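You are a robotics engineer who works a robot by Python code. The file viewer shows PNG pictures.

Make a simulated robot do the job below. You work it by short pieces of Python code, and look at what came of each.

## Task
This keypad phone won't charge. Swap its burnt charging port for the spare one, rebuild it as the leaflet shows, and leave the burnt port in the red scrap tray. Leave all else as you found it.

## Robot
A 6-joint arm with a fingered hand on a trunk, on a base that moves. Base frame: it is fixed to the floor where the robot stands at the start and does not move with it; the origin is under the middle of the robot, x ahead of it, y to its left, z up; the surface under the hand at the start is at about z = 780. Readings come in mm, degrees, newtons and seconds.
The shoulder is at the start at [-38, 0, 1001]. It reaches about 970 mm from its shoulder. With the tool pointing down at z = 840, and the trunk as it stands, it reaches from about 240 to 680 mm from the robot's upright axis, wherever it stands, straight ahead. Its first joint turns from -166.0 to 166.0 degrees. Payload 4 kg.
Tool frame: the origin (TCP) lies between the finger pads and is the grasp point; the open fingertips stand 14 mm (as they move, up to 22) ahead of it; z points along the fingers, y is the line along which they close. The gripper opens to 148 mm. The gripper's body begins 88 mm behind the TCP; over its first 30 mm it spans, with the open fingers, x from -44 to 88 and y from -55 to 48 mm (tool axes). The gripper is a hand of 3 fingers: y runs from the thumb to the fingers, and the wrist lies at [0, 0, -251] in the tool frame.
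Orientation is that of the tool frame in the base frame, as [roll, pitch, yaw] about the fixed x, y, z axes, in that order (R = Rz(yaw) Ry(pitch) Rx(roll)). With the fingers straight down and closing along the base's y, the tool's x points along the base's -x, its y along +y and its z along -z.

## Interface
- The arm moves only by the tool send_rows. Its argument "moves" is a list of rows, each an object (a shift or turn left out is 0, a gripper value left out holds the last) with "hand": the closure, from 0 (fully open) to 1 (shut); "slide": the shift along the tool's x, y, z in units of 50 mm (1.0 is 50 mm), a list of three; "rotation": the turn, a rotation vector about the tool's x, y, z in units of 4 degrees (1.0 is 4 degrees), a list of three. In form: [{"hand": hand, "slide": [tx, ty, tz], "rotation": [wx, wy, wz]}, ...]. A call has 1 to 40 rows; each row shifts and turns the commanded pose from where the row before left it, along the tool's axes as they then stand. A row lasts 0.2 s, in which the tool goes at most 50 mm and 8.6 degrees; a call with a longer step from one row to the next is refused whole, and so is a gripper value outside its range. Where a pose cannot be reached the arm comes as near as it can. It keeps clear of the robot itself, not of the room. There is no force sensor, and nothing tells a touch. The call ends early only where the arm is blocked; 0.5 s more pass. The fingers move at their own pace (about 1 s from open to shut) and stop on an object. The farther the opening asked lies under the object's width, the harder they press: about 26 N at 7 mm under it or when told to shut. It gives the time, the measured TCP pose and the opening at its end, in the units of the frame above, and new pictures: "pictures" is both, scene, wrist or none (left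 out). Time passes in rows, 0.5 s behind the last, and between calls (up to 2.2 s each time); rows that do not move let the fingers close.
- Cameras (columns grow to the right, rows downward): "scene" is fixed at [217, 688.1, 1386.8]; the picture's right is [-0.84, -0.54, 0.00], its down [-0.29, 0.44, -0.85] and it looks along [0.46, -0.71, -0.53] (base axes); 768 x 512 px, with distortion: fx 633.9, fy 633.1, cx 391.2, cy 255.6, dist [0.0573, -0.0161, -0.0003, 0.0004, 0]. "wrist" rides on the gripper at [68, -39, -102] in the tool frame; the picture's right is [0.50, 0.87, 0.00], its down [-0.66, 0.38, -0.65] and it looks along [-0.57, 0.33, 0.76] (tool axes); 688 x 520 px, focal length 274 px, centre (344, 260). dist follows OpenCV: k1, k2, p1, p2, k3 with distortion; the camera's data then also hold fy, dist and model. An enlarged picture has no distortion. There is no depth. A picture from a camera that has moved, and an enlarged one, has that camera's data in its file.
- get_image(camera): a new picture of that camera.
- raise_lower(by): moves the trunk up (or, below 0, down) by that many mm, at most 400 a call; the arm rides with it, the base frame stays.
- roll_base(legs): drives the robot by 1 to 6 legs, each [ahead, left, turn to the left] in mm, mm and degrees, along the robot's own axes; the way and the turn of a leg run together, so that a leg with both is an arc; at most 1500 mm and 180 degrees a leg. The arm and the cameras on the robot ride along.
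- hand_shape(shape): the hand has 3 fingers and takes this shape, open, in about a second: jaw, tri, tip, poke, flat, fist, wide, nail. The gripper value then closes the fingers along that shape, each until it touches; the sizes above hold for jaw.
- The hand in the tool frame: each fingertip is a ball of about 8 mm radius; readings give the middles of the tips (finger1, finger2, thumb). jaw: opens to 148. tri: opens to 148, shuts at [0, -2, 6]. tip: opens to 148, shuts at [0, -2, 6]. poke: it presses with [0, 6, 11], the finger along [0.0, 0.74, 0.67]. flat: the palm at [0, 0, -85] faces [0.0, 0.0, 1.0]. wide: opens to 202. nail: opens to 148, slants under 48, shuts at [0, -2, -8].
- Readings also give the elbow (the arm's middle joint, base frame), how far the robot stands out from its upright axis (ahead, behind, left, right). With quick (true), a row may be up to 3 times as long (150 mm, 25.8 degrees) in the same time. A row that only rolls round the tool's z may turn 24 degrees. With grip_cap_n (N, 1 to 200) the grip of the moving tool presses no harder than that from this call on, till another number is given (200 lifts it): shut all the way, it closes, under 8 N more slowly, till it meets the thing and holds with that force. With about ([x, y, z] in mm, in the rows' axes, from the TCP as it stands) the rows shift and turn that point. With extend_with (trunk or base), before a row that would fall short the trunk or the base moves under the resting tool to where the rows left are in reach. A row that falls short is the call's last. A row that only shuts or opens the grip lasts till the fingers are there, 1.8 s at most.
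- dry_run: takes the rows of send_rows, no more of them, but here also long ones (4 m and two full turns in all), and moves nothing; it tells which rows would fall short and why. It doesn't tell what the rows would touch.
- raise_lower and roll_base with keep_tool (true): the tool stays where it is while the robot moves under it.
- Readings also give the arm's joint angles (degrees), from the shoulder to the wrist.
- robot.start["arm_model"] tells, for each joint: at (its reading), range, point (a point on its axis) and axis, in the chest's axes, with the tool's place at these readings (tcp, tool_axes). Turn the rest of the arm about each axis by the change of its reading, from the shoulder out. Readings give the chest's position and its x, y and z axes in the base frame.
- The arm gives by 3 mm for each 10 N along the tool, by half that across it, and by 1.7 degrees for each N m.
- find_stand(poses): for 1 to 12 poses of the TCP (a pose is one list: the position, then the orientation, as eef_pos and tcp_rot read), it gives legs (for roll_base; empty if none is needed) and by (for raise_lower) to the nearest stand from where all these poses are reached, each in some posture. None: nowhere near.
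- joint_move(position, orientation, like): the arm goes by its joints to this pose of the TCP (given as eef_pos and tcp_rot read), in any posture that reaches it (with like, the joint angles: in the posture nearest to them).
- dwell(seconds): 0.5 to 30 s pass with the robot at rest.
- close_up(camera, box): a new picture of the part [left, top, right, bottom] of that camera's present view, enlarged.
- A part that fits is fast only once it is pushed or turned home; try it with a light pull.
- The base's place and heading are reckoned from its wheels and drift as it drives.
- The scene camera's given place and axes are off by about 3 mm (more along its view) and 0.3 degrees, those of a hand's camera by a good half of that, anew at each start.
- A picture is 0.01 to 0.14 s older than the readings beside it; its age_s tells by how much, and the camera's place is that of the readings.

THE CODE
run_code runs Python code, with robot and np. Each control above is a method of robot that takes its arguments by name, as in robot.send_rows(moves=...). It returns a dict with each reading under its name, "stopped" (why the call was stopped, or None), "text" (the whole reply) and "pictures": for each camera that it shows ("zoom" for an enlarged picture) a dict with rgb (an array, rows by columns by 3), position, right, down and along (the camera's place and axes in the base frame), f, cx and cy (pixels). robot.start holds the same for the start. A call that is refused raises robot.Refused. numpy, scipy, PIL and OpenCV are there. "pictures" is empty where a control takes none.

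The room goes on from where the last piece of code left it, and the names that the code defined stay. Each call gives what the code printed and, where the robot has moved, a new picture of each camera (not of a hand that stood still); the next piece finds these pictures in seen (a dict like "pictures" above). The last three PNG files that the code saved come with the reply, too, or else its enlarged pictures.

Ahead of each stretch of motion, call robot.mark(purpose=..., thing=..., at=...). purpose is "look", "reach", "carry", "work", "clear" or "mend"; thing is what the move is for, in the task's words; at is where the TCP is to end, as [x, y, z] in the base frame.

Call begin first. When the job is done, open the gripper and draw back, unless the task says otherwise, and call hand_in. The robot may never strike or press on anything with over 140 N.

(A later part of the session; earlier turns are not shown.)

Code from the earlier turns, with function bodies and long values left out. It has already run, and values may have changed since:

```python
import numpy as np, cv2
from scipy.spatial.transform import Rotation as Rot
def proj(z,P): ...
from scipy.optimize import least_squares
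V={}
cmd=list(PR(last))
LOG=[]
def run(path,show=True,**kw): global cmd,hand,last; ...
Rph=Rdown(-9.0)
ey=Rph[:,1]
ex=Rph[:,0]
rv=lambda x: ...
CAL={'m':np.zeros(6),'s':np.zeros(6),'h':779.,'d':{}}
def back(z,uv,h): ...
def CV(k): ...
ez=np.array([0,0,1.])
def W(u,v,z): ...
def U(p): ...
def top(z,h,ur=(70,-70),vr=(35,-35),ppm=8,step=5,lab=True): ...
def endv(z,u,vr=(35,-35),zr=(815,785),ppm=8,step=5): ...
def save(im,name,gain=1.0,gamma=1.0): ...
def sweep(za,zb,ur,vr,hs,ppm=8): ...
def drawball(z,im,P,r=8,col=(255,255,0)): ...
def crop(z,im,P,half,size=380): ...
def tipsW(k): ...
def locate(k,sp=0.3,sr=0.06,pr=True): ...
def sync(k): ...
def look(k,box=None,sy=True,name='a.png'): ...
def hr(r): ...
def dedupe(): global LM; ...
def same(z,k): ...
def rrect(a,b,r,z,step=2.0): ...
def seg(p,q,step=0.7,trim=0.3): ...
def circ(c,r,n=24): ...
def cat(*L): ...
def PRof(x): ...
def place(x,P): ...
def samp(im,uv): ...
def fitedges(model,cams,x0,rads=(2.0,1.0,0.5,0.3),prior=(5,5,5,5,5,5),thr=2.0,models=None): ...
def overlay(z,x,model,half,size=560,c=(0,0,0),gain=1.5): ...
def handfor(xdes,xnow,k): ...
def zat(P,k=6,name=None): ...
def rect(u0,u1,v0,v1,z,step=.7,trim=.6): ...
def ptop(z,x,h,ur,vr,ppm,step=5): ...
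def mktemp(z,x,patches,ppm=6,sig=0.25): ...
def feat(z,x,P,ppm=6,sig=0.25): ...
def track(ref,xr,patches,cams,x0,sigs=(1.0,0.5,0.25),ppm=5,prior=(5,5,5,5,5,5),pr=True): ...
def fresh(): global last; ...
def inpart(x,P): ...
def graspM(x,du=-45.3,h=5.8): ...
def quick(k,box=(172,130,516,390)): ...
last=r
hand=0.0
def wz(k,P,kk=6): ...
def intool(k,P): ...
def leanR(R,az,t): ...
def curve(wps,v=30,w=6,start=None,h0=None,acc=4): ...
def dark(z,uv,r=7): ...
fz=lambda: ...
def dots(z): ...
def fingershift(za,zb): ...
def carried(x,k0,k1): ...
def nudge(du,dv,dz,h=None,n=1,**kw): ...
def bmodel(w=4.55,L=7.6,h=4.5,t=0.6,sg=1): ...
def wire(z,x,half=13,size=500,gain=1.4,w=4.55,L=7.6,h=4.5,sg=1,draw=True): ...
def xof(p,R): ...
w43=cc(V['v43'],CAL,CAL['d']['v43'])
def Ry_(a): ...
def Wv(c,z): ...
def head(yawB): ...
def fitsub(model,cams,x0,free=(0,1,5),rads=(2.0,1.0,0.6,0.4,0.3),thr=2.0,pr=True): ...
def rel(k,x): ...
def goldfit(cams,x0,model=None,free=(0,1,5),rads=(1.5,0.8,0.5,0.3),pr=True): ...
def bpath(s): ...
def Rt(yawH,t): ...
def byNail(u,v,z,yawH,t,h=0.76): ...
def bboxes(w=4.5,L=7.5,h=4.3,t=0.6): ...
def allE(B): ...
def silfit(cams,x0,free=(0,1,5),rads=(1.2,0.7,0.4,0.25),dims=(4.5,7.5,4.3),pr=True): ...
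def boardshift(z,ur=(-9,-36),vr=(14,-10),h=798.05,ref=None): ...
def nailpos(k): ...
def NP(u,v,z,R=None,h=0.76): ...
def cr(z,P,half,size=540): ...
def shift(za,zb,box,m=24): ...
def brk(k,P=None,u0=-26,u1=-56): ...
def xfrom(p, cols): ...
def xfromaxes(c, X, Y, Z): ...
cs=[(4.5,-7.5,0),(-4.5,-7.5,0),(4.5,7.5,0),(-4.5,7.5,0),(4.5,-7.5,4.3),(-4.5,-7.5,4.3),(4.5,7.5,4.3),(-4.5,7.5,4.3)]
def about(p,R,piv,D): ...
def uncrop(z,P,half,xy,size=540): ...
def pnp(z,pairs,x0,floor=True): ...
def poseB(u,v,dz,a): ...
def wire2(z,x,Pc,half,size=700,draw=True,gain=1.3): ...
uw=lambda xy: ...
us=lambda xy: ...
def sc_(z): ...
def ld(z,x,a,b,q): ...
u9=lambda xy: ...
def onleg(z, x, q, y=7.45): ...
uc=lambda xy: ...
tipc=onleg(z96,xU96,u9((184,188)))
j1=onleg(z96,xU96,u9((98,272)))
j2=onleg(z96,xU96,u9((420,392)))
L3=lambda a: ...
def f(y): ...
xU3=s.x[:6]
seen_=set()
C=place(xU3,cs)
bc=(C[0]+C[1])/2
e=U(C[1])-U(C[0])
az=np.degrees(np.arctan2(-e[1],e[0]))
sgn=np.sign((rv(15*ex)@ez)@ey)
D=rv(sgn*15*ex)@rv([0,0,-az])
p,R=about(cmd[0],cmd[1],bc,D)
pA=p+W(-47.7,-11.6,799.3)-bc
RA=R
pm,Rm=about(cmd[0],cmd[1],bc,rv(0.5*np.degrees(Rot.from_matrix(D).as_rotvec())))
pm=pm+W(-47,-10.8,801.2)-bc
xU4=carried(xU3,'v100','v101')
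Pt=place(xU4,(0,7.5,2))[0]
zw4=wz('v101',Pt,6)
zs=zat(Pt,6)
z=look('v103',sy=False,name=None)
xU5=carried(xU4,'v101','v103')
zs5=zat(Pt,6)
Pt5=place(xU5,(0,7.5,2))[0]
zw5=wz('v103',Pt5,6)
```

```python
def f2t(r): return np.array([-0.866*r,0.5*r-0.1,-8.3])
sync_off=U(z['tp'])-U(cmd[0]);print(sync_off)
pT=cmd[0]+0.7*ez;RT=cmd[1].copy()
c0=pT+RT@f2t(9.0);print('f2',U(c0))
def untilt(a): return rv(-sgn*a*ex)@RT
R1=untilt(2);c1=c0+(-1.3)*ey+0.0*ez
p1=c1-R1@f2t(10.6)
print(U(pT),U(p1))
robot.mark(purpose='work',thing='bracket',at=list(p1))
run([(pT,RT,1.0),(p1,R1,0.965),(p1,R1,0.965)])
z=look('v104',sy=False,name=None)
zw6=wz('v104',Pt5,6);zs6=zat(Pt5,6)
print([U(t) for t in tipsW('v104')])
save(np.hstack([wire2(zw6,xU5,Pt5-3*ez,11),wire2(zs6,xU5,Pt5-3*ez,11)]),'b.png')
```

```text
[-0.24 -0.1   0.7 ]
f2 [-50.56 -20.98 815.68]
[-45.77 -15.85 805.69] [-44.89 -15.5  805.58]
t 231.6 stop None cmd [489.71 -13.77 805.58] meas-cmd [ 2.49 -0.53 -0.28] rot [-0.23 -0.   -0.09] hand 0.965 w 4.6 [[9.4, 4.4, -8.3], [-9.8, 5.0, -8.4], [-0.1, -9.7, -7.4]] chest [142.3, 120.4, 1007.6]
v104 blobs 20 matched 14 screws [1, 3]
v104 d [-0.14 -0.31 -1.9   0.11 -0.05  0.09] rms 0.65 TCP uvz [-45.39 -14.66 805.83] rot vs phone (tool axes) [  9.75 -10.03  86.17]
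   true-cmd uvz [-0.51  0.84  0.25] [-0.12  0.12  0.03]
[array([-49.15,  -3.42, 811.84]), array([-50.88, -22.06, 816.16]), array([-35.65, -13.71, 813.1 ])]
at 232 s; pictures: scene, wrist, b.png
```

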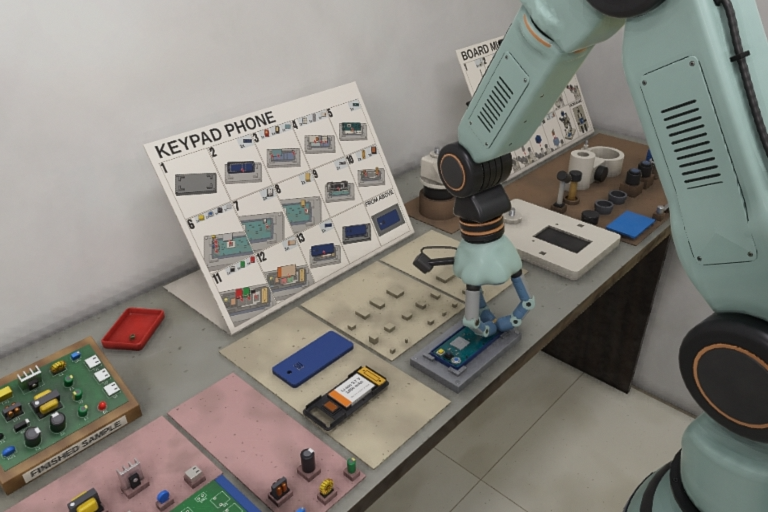

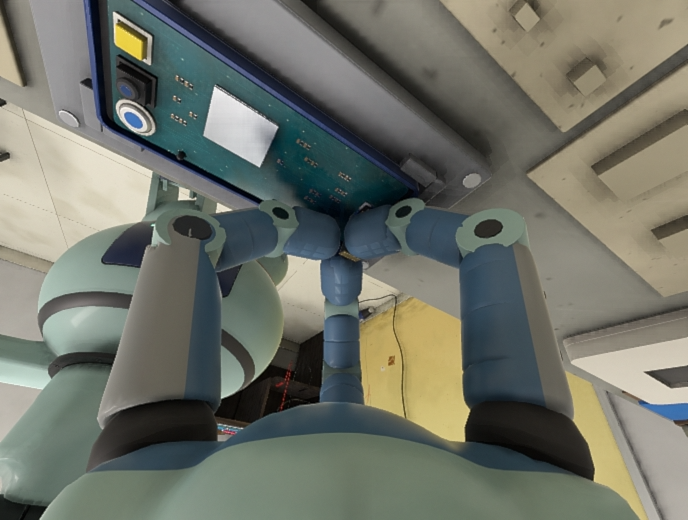

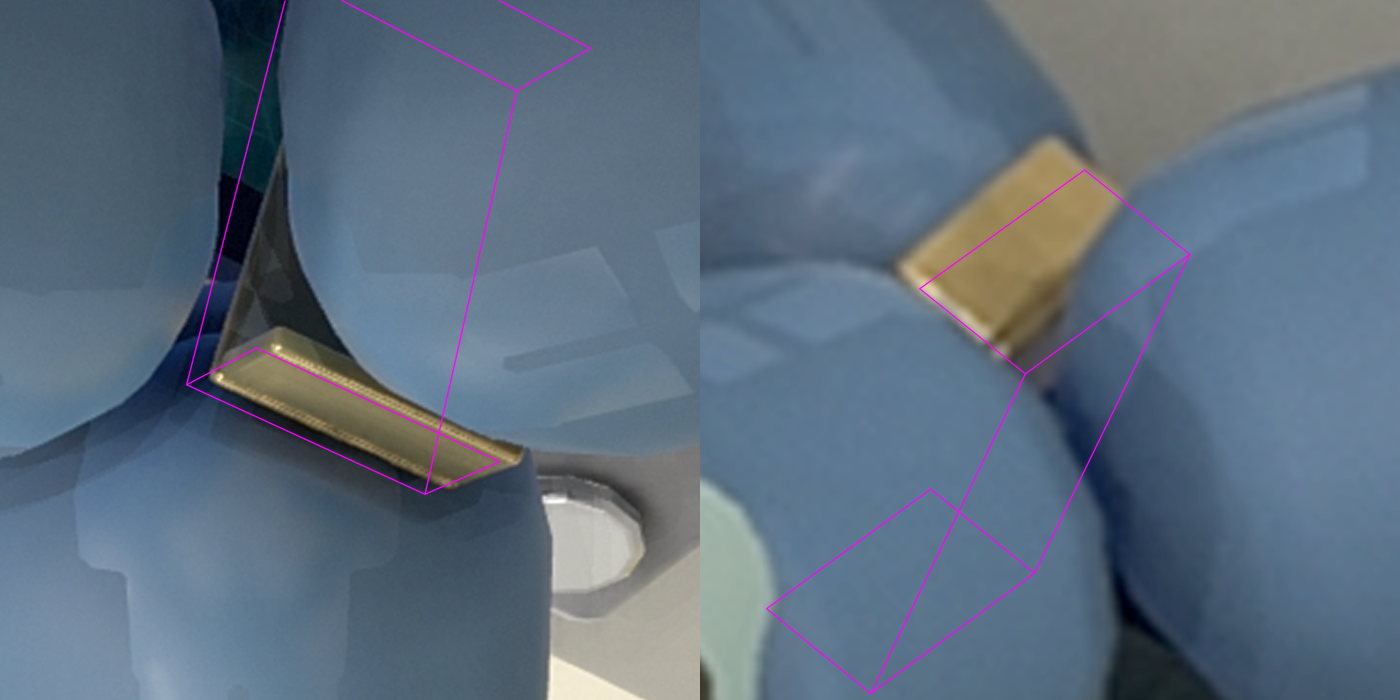

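```python
Pc=Pt5-3*ez
uw=lambda xy:np.array(uncrop(zw6,Pc,11,xy,700));us=lambda xy:np.array(uncrop(zs6,Pc,11,xy,700))
def f(y):
    x=y[:6];res=[];s1=sc_(zw6);s2=sc_(zs6)
    for Pp,q in [(L3(tipc),(277,348)),(L3(j1),(218,378)),((4.45,7.45,4.2),(521,461))]:
        res+=list((proj(zw6,place(x,Pp))[0]-uw(q))/s1/0.08)
    res+=[ld(zw6,x,L3(j1),L3(j2),uw((440,482)))/0.08,ld(zw6,x,(-4.5,7.5,0),(-4.5,-7.5,0),uw((282,146)))/0.08,ld(zw6,x,(-4.5,7.5,0),(-4.5,-7.5,0),uw((217,355)))/0.08]
    o=y[6:]*s2
    for Pp,q in [((4.5,7.5,4.3),(352,133)),((-4.5,7.5,4.3),(196,268)),((-4.5,7.5,0),(302,360))]:
        res+=list((proj(zs6,place(x,Pp))[0]+o-us(q))/s2/0.15)
    res+=list(y[6:]/0.25)
    return np.array(res)
s=least_squares(f,np.r_[xU5,0,0]);print(s.fun.round(1));xU6=s.x[:6];C=U(place(xU6,cs));print(C.round(2));print('lean',np.degrees(np.arctan2(C[0,1]-C[2,1],C[2,2]-C[0,2])))
save(np.hstack([wire2(zw6,xU6,Pc,11),wire2(zs6,xU6,Pc,11)]),'b.png')
```

```text
[-0.2 -0.6 -0.7  0.3  0.   0.7  0.8 -0.2 -0.3  0.3  0.6 -0.1  0.2  0.1 -1.  -0.5  0.4]
[[-53.3   -9.48 799.09]
 [-44.3   -9.72 799.06]
 [-53.38 -14.11 813.36]
 [-44.39 -14.35 813.33]
 [-53.18  -5.39 800.41]
 [-44.19  -5.64 800.39]
 [-53.27 -10.02 814.68]
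 [-44.27 -10.26 814.66]]
lean 17.953387257372025
at 232 s; pictures: b.png
```

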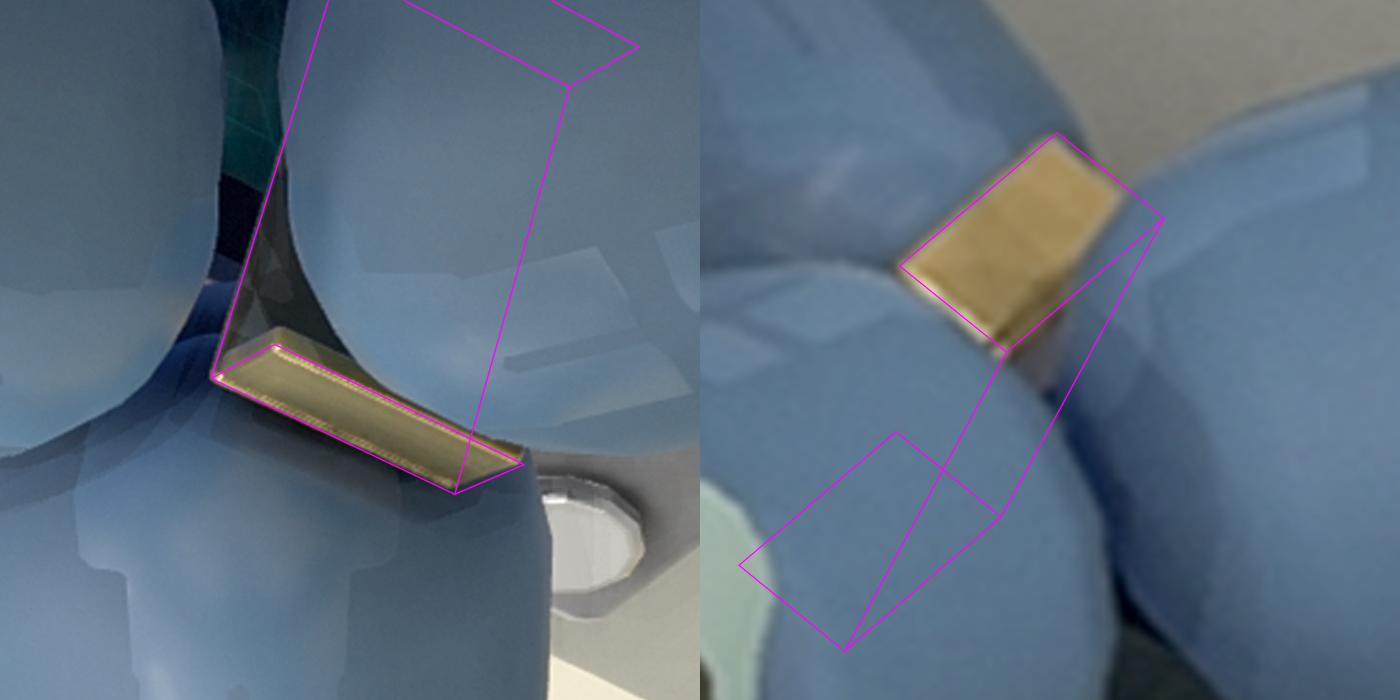

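```python
sync('v104')
robot.mark(purpose='carry',thing='bracket',at=list(cmd[0]+1.1*ex-2.2*ey-1.0*ez))
nudge(1.2,-2.3,-1.0,n=4)
z=look('v105',sy=False,name=None)
xU7=carried(xU6,'v104','v105');print(U(place(xU7,cs)).round(2))
Pc=place(xU7,(0,7.5,2))[0]-3*ez
zw6=wz('v105',Pc,6);zs6=zat(Pc,6)
print([U(t) for t in tipsW('v105')])
save(np.hstack([wire2(zw6,xU7,Pc,11),wire2(zs6,xU7,Pc,11)]),'b.png')
```

```text
t 232.9 stop None cmd [488.39 -12.85 804.83] meas-cmd [-1.09  0.05 -0.73] rot [-0.1   0.01 -0.18] hand 0.965 w 5.0 [[9.8, 4.6, -9.2], [-9.8, 5.0, -8.4], [-0.1, -9.7, -7.4]] chest [142.2, 120.5, 1007.6]
v105 blobs 19 matched 12 screws [0, 1, 3]
v105 d [ 0.04  0.31 -0.02 -0.02  0.02  0.05] rms 0.44 TCP uvz [-44.68 -18.03 804.62] rot vs phone (tool axes) [ 9.7  -9.97 86.18]
   true-cmd uvz [-0.48 -1.07 -0.21] [0.01 0.07 0.01]
[[-52.58 -12.84 797.89]
 [-43.58 -13.08 797.87]
 [-52.67 -17.49 812.15]
 [-43.67 -17.73 812.13]
 [-52.47  -8.76 799.22]
 [-43.47  -9.   799.2 ]
 [-52.55 -13.4  813.48]
 [-43.56 -13.64 813.46]]
[array([-48.6 ,  -6.2 , 811.44]), array([-50.17, -25.44, 814.95]), array([-34.93, -17.09, 811.9 ])]
at 233 s; pictures: scene, wrist, b.png
```

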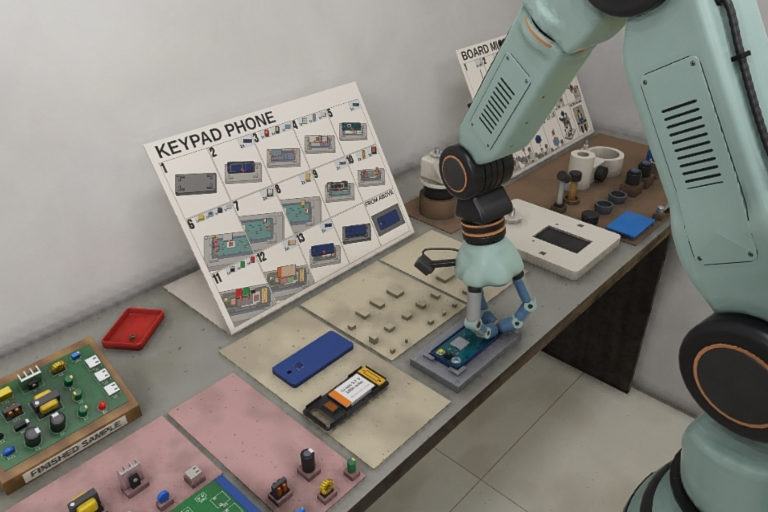

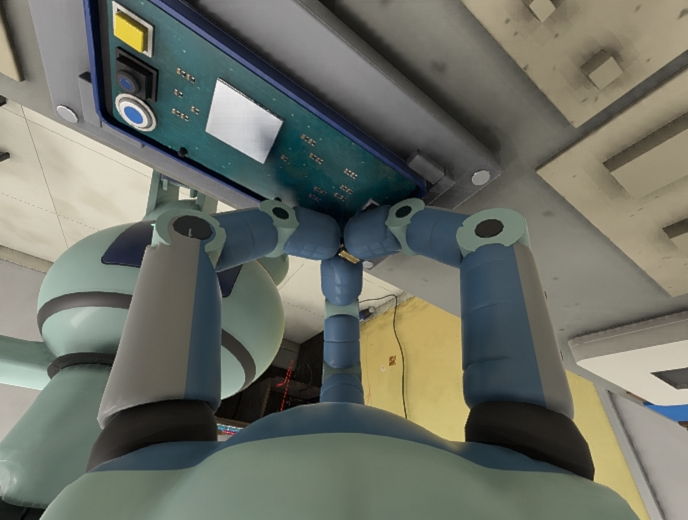

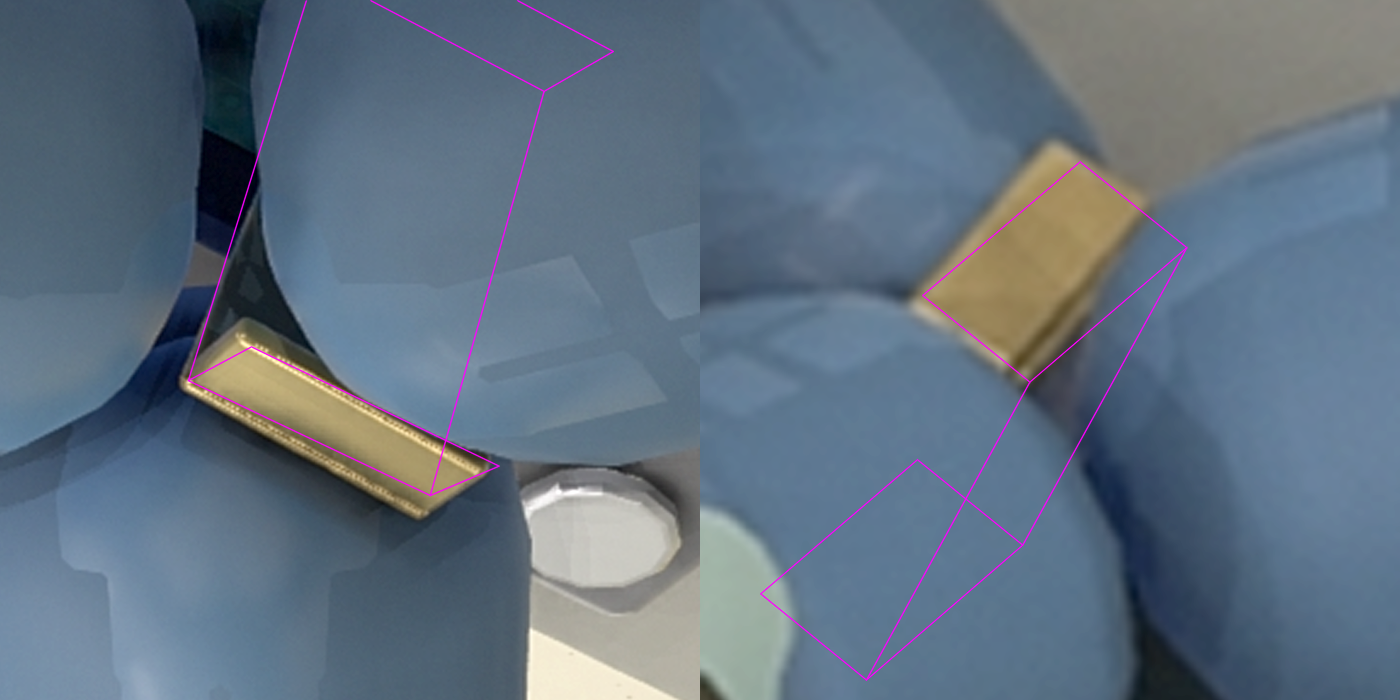

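```python
def fitTop(zw,zs,Pc,half,wp,wl,sp,x0,pr=True):
    uw=lambda xy:np.array(uncrop(zw,Pc,half,xy,700));us=lambda xy:np.array(uncrop(zs,Pc,half,xy,700))
    s1=sc_(zw);s2=sc_(zs)
    def f(y):
        x=y[:6];res=[]
        for Pp,q in wp: res+=list((proj(zw,place(x,Pp))[0]-uw(q))/s1/0.08)
        for a,b,q in wl: res+=[ld(zw,x,a,b,uw(q))/0.08]
        o=y[6:]*s2
        for Pp,q in sp: res+=list((proj(zs,place(x,Pp))[0]+o-us(q))/s2/0.15)
        res+=list(y[6:]/0.25)
        return np.array(res)
    s=least_squares(f,np.r_[x0,0,0]);x=s.x[:6];C=U(place(x,cs))
    print(s.fun.round(1));print(C.round(2));e=C[1]-C[0]
    print('lean',np.degrees(np.arctan2(C[0,1]-C[2,1],C[2,2]-C[0,2])),'yaw',np.degrees(np.arctan2(-e[1],e[0])),'roll',np.degrees(np.arcsin(e[2]/9)))
    return x
PE=((-4.5,7.5,0),(-4.5,-7.5,0))
xU7=fitTop(zw6,zs6,Pc,11,[(L3(tipc),(241,341)),(L3(j1),(185,383)),((4.45,7.45,4.2),(486,471)),((4.4,7.45,0.2),(421,515))],[PE+((257,202),),PE+((188,362),)],[((4.5,7.5,4.3),(352,136)),((-4.5,7.5,4.3),(210,303)),((-4.5,7.5,0),(320,380))],xU7)
save(np.hstack([wire2(zw6,xU7,Pc,11),wire2(zs6,xU7,Pc,11)]),'b.png')
save(np.hstack([wire2(zs6,xU7,Pc,30,draw=False),wire2(CV('v105'),xU7,Pc,30)]),'c.png')
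```

```text
[-0.5 -1.2  0.2  0.2 -0.3  1.5  1.3 -0.3  0.9 -0.1  0.7  0.3 -0.8  0.1  0.4 -0.4 -0.3 -0.1]
[[-53.92 -13.48 799.07]
 [-45.02 -14.09 797.92]
 [-52.3  -17.08 813.54]
 [-43.39 -17.69 812.39]
 [-53.51  -9.31 800.06]
 [-44.6   -9.93 798.91]
 [-51.88 -12.91 814.53]
 [-42.98 -13.53 813.38]]
lean 13.968048229411345 yaw 3.9456334953155587 roll -7.366588845914558
at 233 s; pictures: b.png, c.png
```

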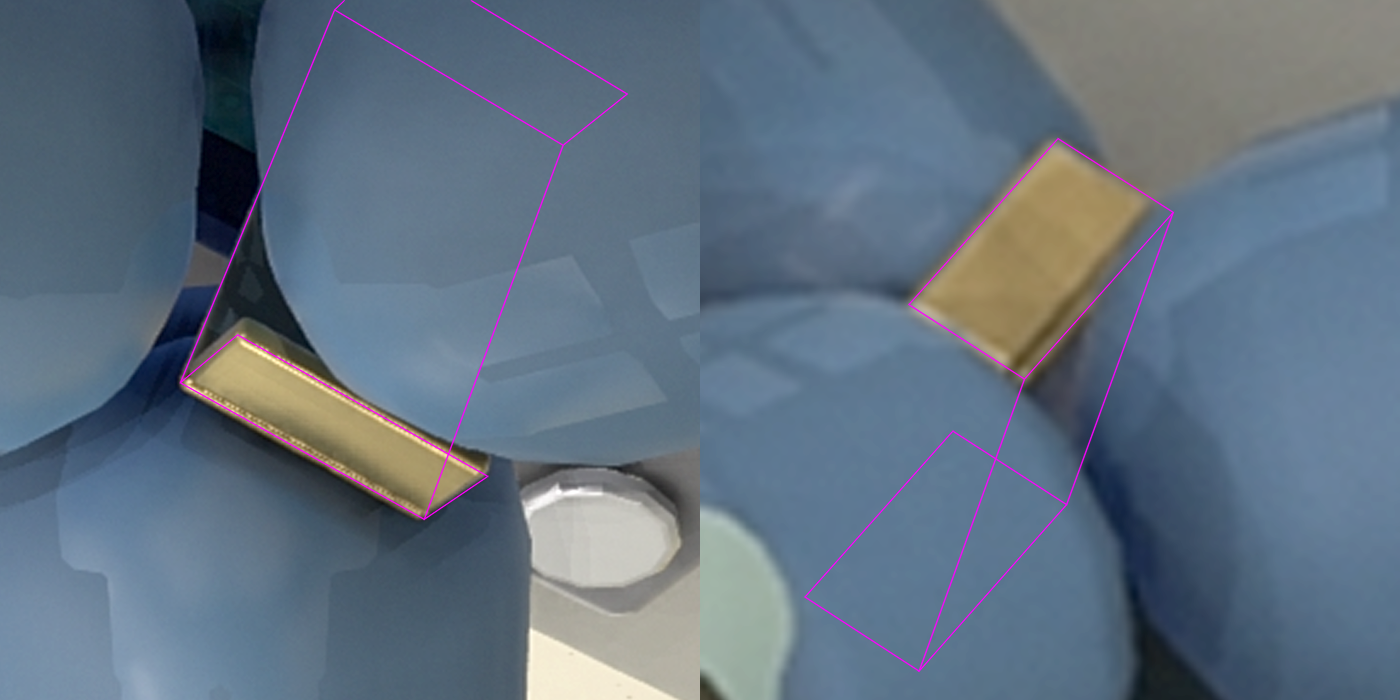

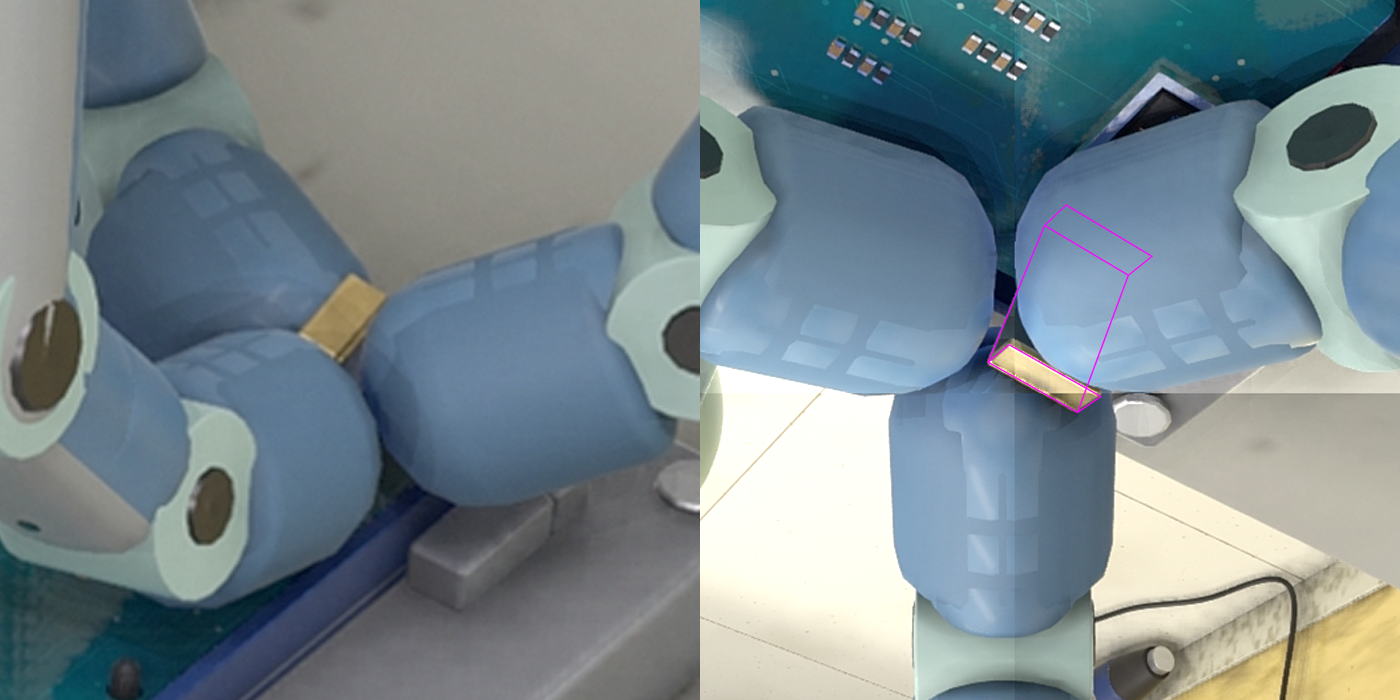

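```python
ks=[k for k in V if k in CAL['d']]
out=[]
for k in ks:
    try:
        zz=CV(k);out.append((k,U(zz['tp']).round(0),round(float(np.degrees(Rot.from_matrix(zz['tR']@Rph.T).as_rotvec())[2])),V[k]['read'].get('grip_width')))
    except Exception as e: pass
for o in out: print(o)
save(top(w43,797.55,(-30,-62),(26,-26),16),'b.png',1.5,0.8)
```

```text
('v0', array([-71., -36., 985.]), 100, 147.9)
('v1', array([ -2.,  10., 850.]), 1, 95.0)
('v2', array([  0.,  12., 813.]), 0, 82.6)
('v3', array([  0.,  12., 810.]), 0, 66.2)
('v4', array([  0.,  10., 819.]), 0, 52.4)
('v5', array([  0.,  12., 813.]), 0, 52.3)
('v6', array([  0.,  12., 813.]), 0, 55.0)
('v7', array([  0.,  12., 818.]), 0, 55.5)
('v8', array([  0.,  12., 814.]), 0, 80.3)
('v9', array([  1.,  11., 817.]), 1, 65.4)
('v10', array([  1.,  11., 826.]), 1, 62.6)
('v11', array([  1.,  11., 822.]), 1, 63.1)
('v12', array([  2.,  11., 832.]), 1, 63.1)
('v13', array([165., 162., 798.]), 0, 63.1)
('v14', array([165., 162., 797.]), 0, 63.5)
('v15', array([ -1.,  10., 837.]), 0, 82.7)
('v16', array([  0.,  10., 814.]), 0, 81.8)
('v17', array([  0.,  11., 811.]), 0, 65.3)
('v18', array([  1.,  10., 820.]), 0, 53.8)
('v19', array([  1.,  11., 820.]), 0, None)
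('v20', array([  0.,   9., 818.]), 0, 82.7)
('v21', array([  1.,   7., 815.]), 0, 64.6)
('v22', array([  0.,   6., 821.]), 0, 55.0)
('v23', array([ -1.,   8., 819.]), 0, 75.0)
('v24', array([ -2.,  13., 815.]), 0, 58.3)
('v25', array([ -3.,  13., 822.]), 0, 54.1)
('v26', array([ -1.,  12., 817.]), 0, 76.2)
('v27', array([-46.,  -2., 819.]), 90, 69.6)
('v28', array([-47.,  -2., 815.]), 90, 35.9)
('v29', array([-47.,  -2., 825.]), 90, 34.4)
('v30', array([142.,  57., 806.]), 93, 34.1)
('v31', array([142.,  57., 801.]), 94, 33.9)
('v32', array([-51.,  -0., 822.]), 90, 47.6)
('v33', array([-49.,   2., 807.]), 0, 26.1)
('v34', array([-48.,   2., 804.]), 0, 26.1)
('v35', array([-48.,   2., 802.]), 0, 26.1)
('v36', array([-48.,   2., 800.]), 0, 26.1)
('v37', array([-47.,   2., 800.]), 0, 14.1)
('v38', array([-47.,   1., 802.]), 0, 25.1)
('v39', array([-48.,   2., 802.]), 0, 8.3)
('v40', array([-48.,   2., 811.]), 0, 8.5)
('v41', array([136., -12., 786.]), 0, 0.0)
('v42', array([136., -12., 782.]), 0, 11.7)
('v43', array([-49.,   0., 813.]), 0, 25.2)
('v44', array([-49.,  -1., 803.]), 0, 15.9)
('v45', array([-49.,   0., 802.]), 0, 15.2)
('v46', array([-49.,   0., 802.]), 0, 1.0)
('v47', array([-48.,  -0., 819.]), 0, 1.3)
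('v48', array([ 44., 176., 804.]), -28, 26.1)
('v49', array([ 43., 176., 792.]), -25, 17.9)
('v50', array([ 43., 176., 793.]), -25, 0.0)
('v51', array([ 43., 175., 792.]), -25, 17.8)
('v52', array([ 43., 176., 791.]), -25, 17.7)
('v53', array([ 43., 176., 791.]), -25, 1.4)
('v54', array([-49.,   0., 809.]), 0, 1.4)
('v54q', array([-49.,   0., 809.]), 0, 1.4)
('v55', array([-48.,   0., 803.]), 0, 1.4)
('v56', array([-48.,   0., 802.]), 0, 1.4)
('v57', array([-49.,   1., 802.]), 0, 1.5)
('v58', array([-49.,   1., 802.]), 0, 1.9)
('v58q', array([-48.,  -1., 804.]), 1, 1.9)
('v59', array([-49.,   1., 802.]), 0, 1.9)
('v60', array([-48.,   0., 806.]), 0, 16.7)
('v61', array([-49.,   0., 803.]), 0, 0.1)
('v62', array([-48.,  -1., 805.]), 0, 13.7)
('v63', array([-49.,   1., 802.]), 0, 14.1)
('v64', array([-49.,   1., 802.]), 0, 2.3)
('v65', array([-49.,   1., 803.]), 0, 2.4)
('v66', array([-49.,   1., 804.]), 0, 2.4)
('v67', array([-49.,   1., 802.]), 0, 2.4)
('v68', array([-50.,   1., 801.]), 0, 13.2)
('v69', array([-48.,   1., 803.]), 0, 0.0)
('v70', array([ -2., -11., 812.]), -30, 29.0)
('v71', array([ -2., -10., 801.]), -31, 19.3)
('v72', array([ -2., -10., 801.]), -32, 1.3)
('v73', array([ -4.,  -6., 801.]), -32, 21.4)
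('v74', array([-19.,  -4., 802.]), -44, 21.2)
('v75', array([ -9.,  -2., 802.]), -71, 13.1)
('v76', array([-18.,  -3., 802.]), -57, 13.0)
('v77', array([-25.,  -7., 804.]), -90, 34.3)
('v78', array([-35.,  -8., 804.]), -90, 34.3)
('v79', array([-42.,  -5., 804.]), -90, 34.3)
('v80', array([-50., -11., 804.]), -90, 34.3)
('v81', array([-51.,  -5., 804.]), -90, 34.3)
('v82', array([-50.,   1., 801.]), -90, 34.8)
('v83', array([-50.,   1., 801.]), -90, 35.0)
('v84', array([-54.,  -0., 801.]), -90, 35.0)
('v85', array([-55.,  -0., 801.]), -90, 35.3)
('v86', array([-55.,  -0., 803.]), -90, 34.7)
('v87', array([-56.,   0., 805.]), -90, 35.1)
('v88', array([-41.,   0., 802.]), -90, 12.7)
('v89', array([-36.,   1., 803.]), -90, 13.6)
('v90', array([-42.,  -0., 801.]), -90, 13.0)
('v91', array([-35.,  -0., 801.]), -90, 14.6)
('v92', array([-37.,   0., 800.]), -90, 8.4)
('v93', array([-20.,   1., 802.]), -117, 13.6)
('v94', array([-20.,  -0., 801.]), -106, 2.8)
('v95', array([-31., -14., 801.]), -55, 2.9)
('v96', array([-31.,  -5., 805.]), -60, 6.5)
('v97', array([-31.,  -5., 805.]), -60, 1.4)
('v98', array([-31.,  -5., 805.]), -60, 1.4)
('v99', array([-31.,  -5., 807.]), -60, 1.3)
('v100', array([-44., -15., 808.]), -90, 1.3)
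('v101', array([-46., -16., 806.]), -86, 1.7)
('v102', array([-45., -16., 806.]), -86, 1.3)
('v103', array([-46., -16., 806.]), -86, 1.3)
('v104', array([-45., -15., 806.]), -86, 4.6)
('v105', array([-45., -18., 805.]), -86, 5.0)
at 233 s; pictures: b.png
```

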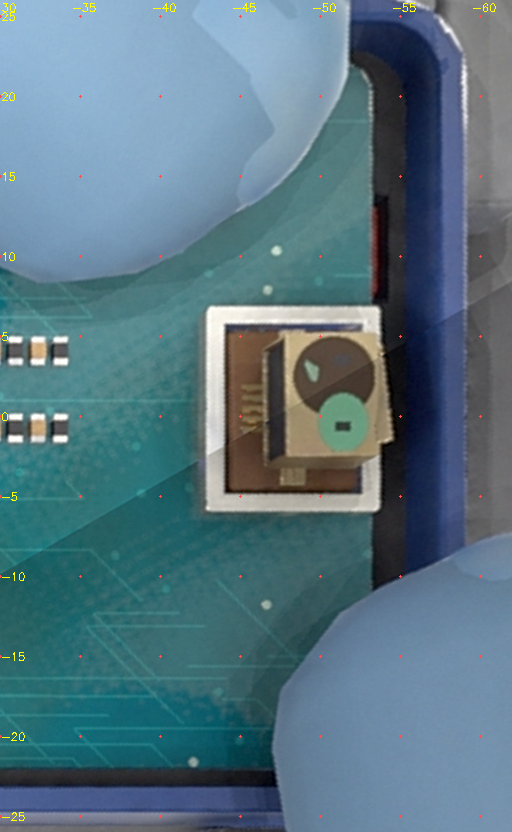

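```python
sync('v105')
robot.mark(purpose='carry',thing='bracket',at=list(cmd[0]+1.5*ex+1.9*ey+0.5*ez))
p0=cmd[0].copy();R0=cmd[1].copy()
run([(p0+0.2*ex+0.3*ey+0.6*ez,R0,hand),(p0+0.7*ex+0.9*ey+0.8*ez,R0,hand),(p0+1.2*ex+1.5*ey+0.7*ez,R0,hand),(p0+1.5*ex+1.9*ey+0.5*ez,R0,hand)])
z=look('v106',sy=False,name=None)
xU8=carried(xU7,'v105','v106');print(U(place(xU8,cs)).round(2))
Pc=place(xU8,(0,7.5,2))[0]-3*ez
zw6=wz('v106',Pc,6);zs6=zat(Pc,6)
print([U(t) for t in tipsW('v106')])
save(np.hstack([wire2(zw6,xU8,Pc,11),wire2(zs6,xU8,Pc,11)]),'b.png')
```

```text
t 234.5 stop None cmd [489.38 -11.98 805.12] meas-cmd [0.92 1.38 0.28] rot [-0.08  0.28 -0.07] hand 0.965 w 5.0 [[8.9, 5.3, -8.1], [-9.8, 5.0, -8.4], [-0.1, -9.7, -7.4]] chest [142.1, 120.5, 1007.6]
v106 blobs 20 matched 13 screws [0, 1, 3]
v106 d [-0.51 -0.95 -0.37  0.05 -0.02  0.22] rms 0.72 TCP uvz [-42.57 -16.58 805.2 ] rot vs phone (tool axes) [  9.78 -10.04  86.18]
   true-cmd uvz [ 0.61 -0.45  0.08] [ 0.   -0.09  0.01]
[[-51.81 -12.04 799.64]
 [-42.91 -12.66 798.49]
 [-50.19 -15.62 814.12]
 [-41.28 -16.23 812.97]
 [-51.4   -7.87 800.63]
 [-42.5   -8.49 799.47]
 [-49.77 -11.45 815.1 ]
 [-40.87 -12.06 813.95]]
[array([-47.26,  -5.82, 811.12]), array([-48.06, -23.98, 815.54]), array([-32.82, -15.63, 812.48])]
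at 235 s; pictures: scene, wrist, b.png
```

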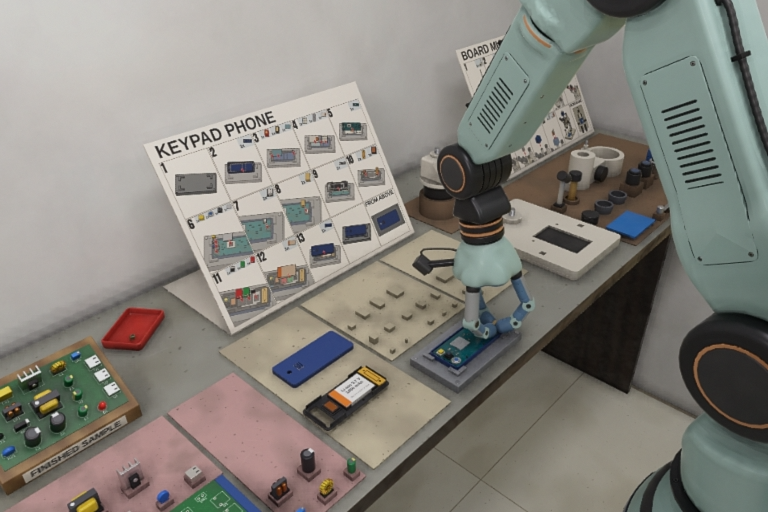

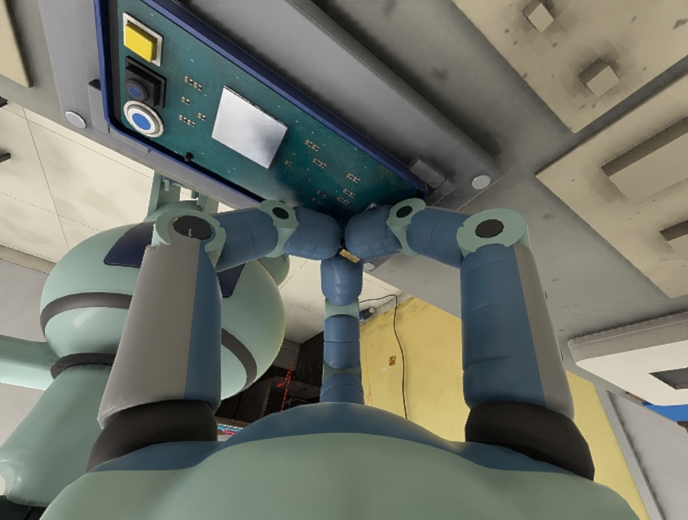

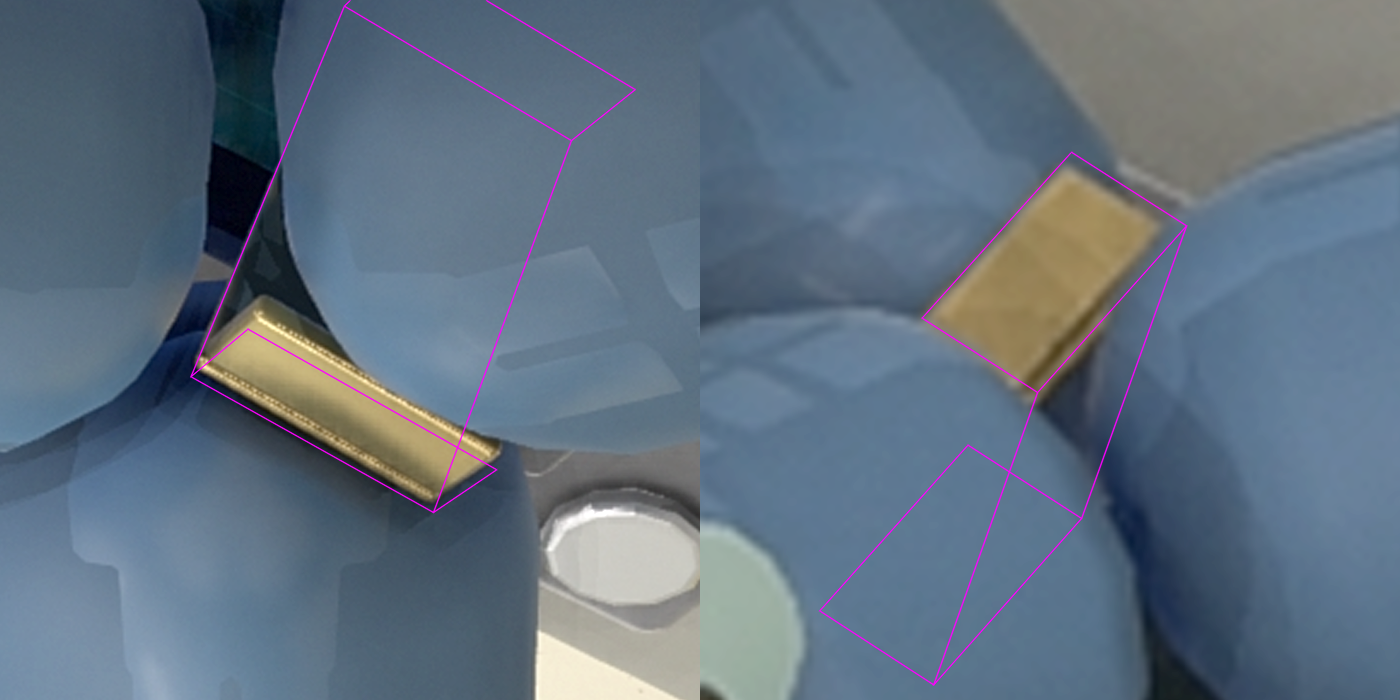

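```python
xU8=fitTop(zw6,zs6,Pc,11,[(L3(tipc),(258,316)),(L3(j1),(202,363)),((4.45,7.45,4.2),(497,453)),((4.4,7.45,0.2),(432,497))],[PE+((276,174),),PE+((204,338),)],[((4.5,7.5,4.3),(371,163)),((-4.5,7.5,4.3),(225,322)),((-4.5,7.5,0),(334,403))],xU8)
save(np.hstack([wire2(zw6,xU8,Pc,11),wire2(zs6,xU8,Pc,11)]),'b.png')
print(boardshift(z,(-5,-19),(15,7)),boardshift(z,(-15,-36),(14,0)))
```

```text
[-0.2 -0.3 -0.5 -0.2  0.1  1.   1.  -0.2  0.7 -0.3  0.7 -0.3 -1.   1.1  0.2 -0.5  0.1 -0.6]
[[-52.07 -12.48 799.08]
 [-43.16 -12.92 797.85]
 [-50.22 -15.71 813.61]
 [-41.31 -16.15 812.38]
 [-51.74  -8.29 799.97]
 [-42.83  -8.72 798.74]
 [-49.89 -11.51 814.5 ]
 [-40.98 -11.95 813.27]]
lean 12.524319952144452 yaw 2.823210480171824 roll -7.849099268427485
(array([0., 0.]), 0.9) (array([0., 0.]), 0.63)
at 235 s; pictures: b.png
```

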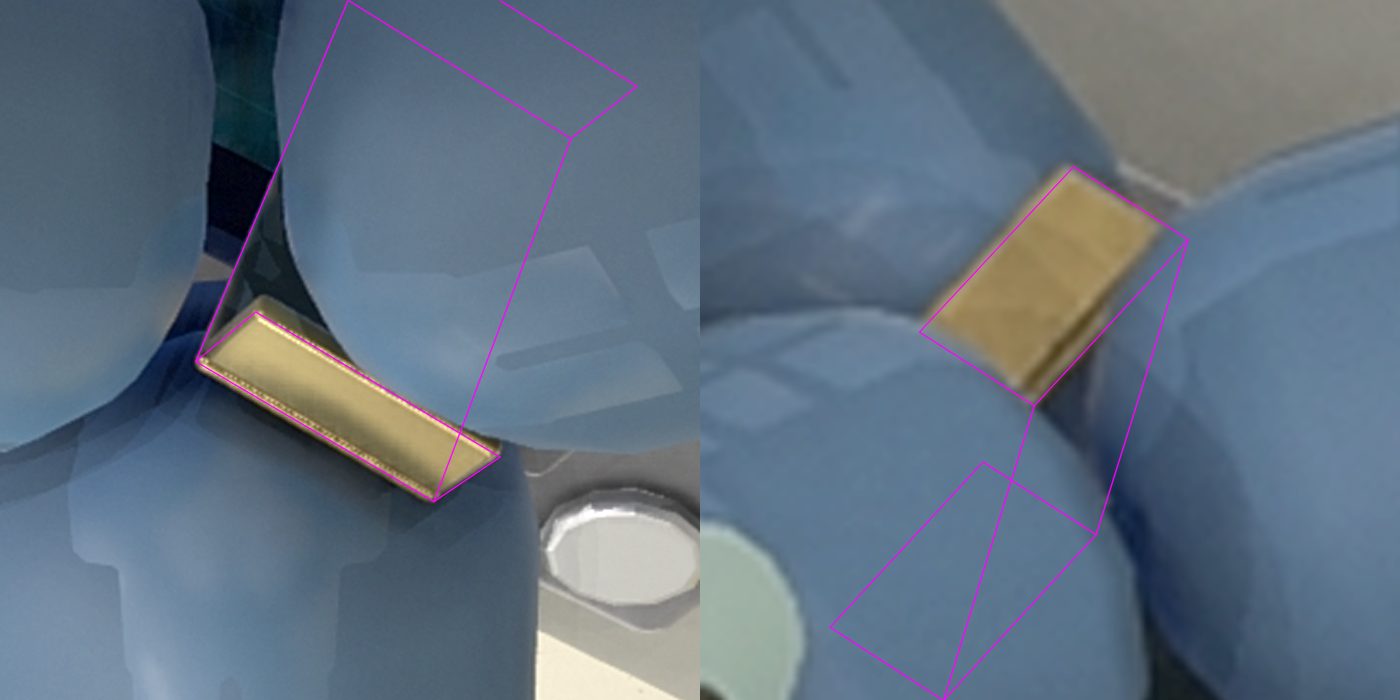

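```python
sync('v106')
robot.mark(purpose='carry',thing='bracket',at=list(cmd[0]+1.7*ey))
nudge(-0.2,1.7,0.0,n=3)
z=look('v107',sy=False,name=None)
xU9=carried(xU8,'v106','v107');print(U(place(xU9,cs)).round(2))
Pc=place(xU9,(0,7.5,2))[0]-3*ez
zw6=wz('v107',Pc,6);zs6=zat(Pc,6)
print([U(t) for t in tipsW('v107')])
save(np.hstack([wire2(zw6,xU9,Pc,11),wire2(zs6,xU9,Pc,11)]),'b.png')
```

```text
t 235.8 stop None cmd [490.68 -11.79 805.2 ] meas-cmd [1.42 0.69 0.4 ] rot [-0.1   0.09 -0.16] hand 0.965 w 5.0 [[9.7, 5.7, -8.2], [-9.8, 5.0, -8.4], [-0.1, -9.7, -7.4]] chest [142.2, 120.4, 1007.6]
v107 blobs 22 matched 16 screws [1, 3]
v107 d [ 0.05 -0.17 -1.37  0.12  0.06  0.11] rms 0.58 TCP uvz [-42.55 -14.07 805.66] rot vs phone (tool axes) [  9.75 -10.01  86.19]
   true-cmd uvz [0.22 0.81 0.46] [0.   0.04 0.01]
[[-52.05  -9.97 799.55]
 [-43.14 -10.4  798.32]
 [-50.2  -13.21 814.07]
 [-41.29 -13.64 812.85]
 [-51.72  -5.77 800.44]
 [-42.81  -6.21 799.21]
 [-49.87  -9.01 814.97]
 [-40.97  -9.45 813.74]]
[array([-47.59,  -2.49, 811.51]), array([-48.04, -21.48, 815.99]), array([-32.8 , -13.12, 812.94])]
at 236 s; pictures: scene, wrist, b.png
```

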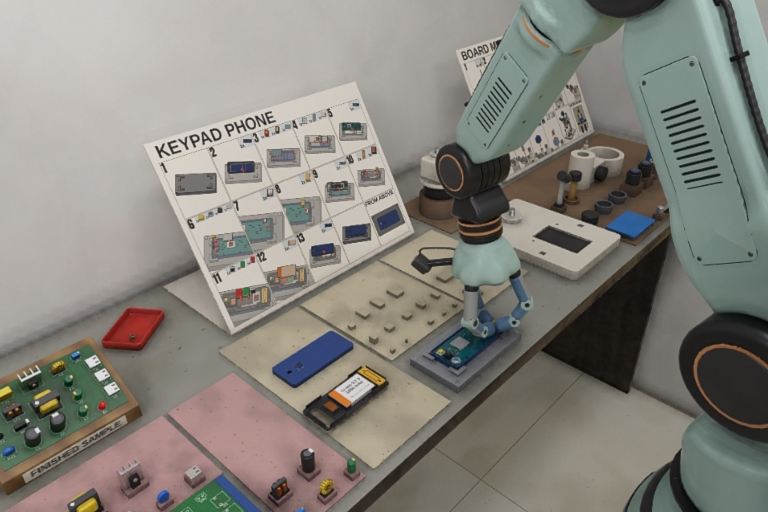

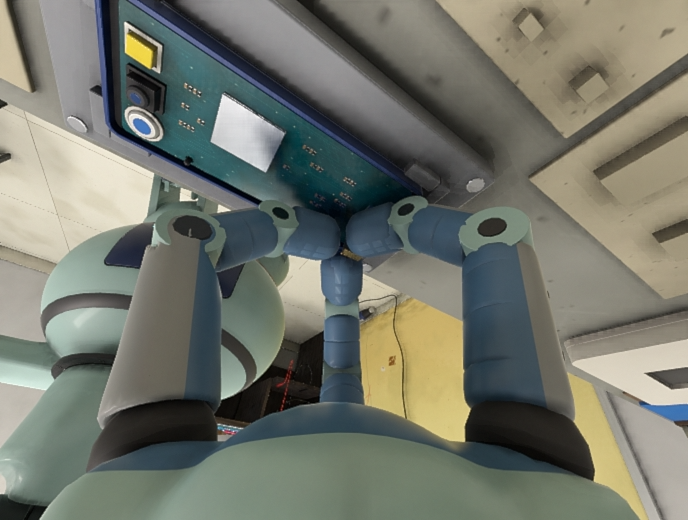

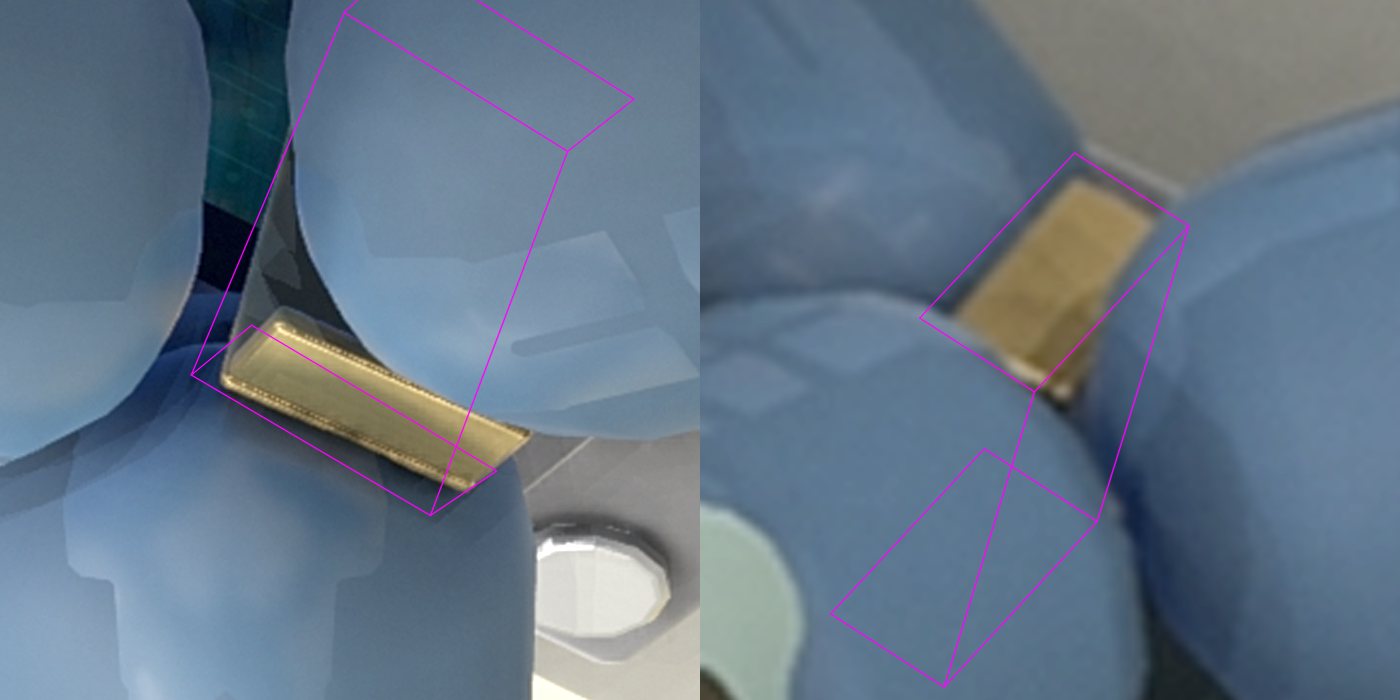

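```python
xU9=fitTop(zw6,zs6,Pc,11,[(L3(tipc),(281,326)),(L3(j1),(227,380)),((4.45,7.45,4.2),(526,437)),((4.4,7.45,0.2),(470,486))],[PE+((288,137),),PE+((228,348),)],[((4.5,7.5,4.3),(377,176)),((-4.5,7.5,4.3),(250,318)),((-4.5,7.5,0),(366,401))],xU9)
save(np.hstack([wire2(zw6,xU9,Pc,11),wire2(zs6,xU9,Pc,11)]),'b.png')
print(boardshift(z,(-5,-19),(15,7)),boardshift(z,(-15,-36),(14,0)))
save(np.hstack([wire2(CV('v106'),xU8,Pc,30),wire2(CV('v107'),xU9,Pc,30)]),'c.png')
```

```text
[-0.9  0.3 -0.6 -0.3  1.3  0.4  0.  -0.5  0.  -0.2  1.3 -0.3 -0.9  1.9 -0.3 -1.3 -0.  -0.4]
[[-51.83 -10.29 797.77]
 [-42.9  -11.31 797.35]
 [-51.45 -13.01 812.52]
 [-42.52 -14.03 812.1 ]
 [-51.31  -6.09 798.53]
 [-42.38  -7.11 798.11]
 [-50.93  -8.81 813.28]
 [-42.    -9.83 812.86]]
lean 10.438044966232606 yaw 6.501665001385008 roll -2.662951617693109
(array([ 0.  , -0.08]), 0.93) (array([ 0.  , -0.08]), 0.67)
at 236 s; pictures: b.png, c.png
```

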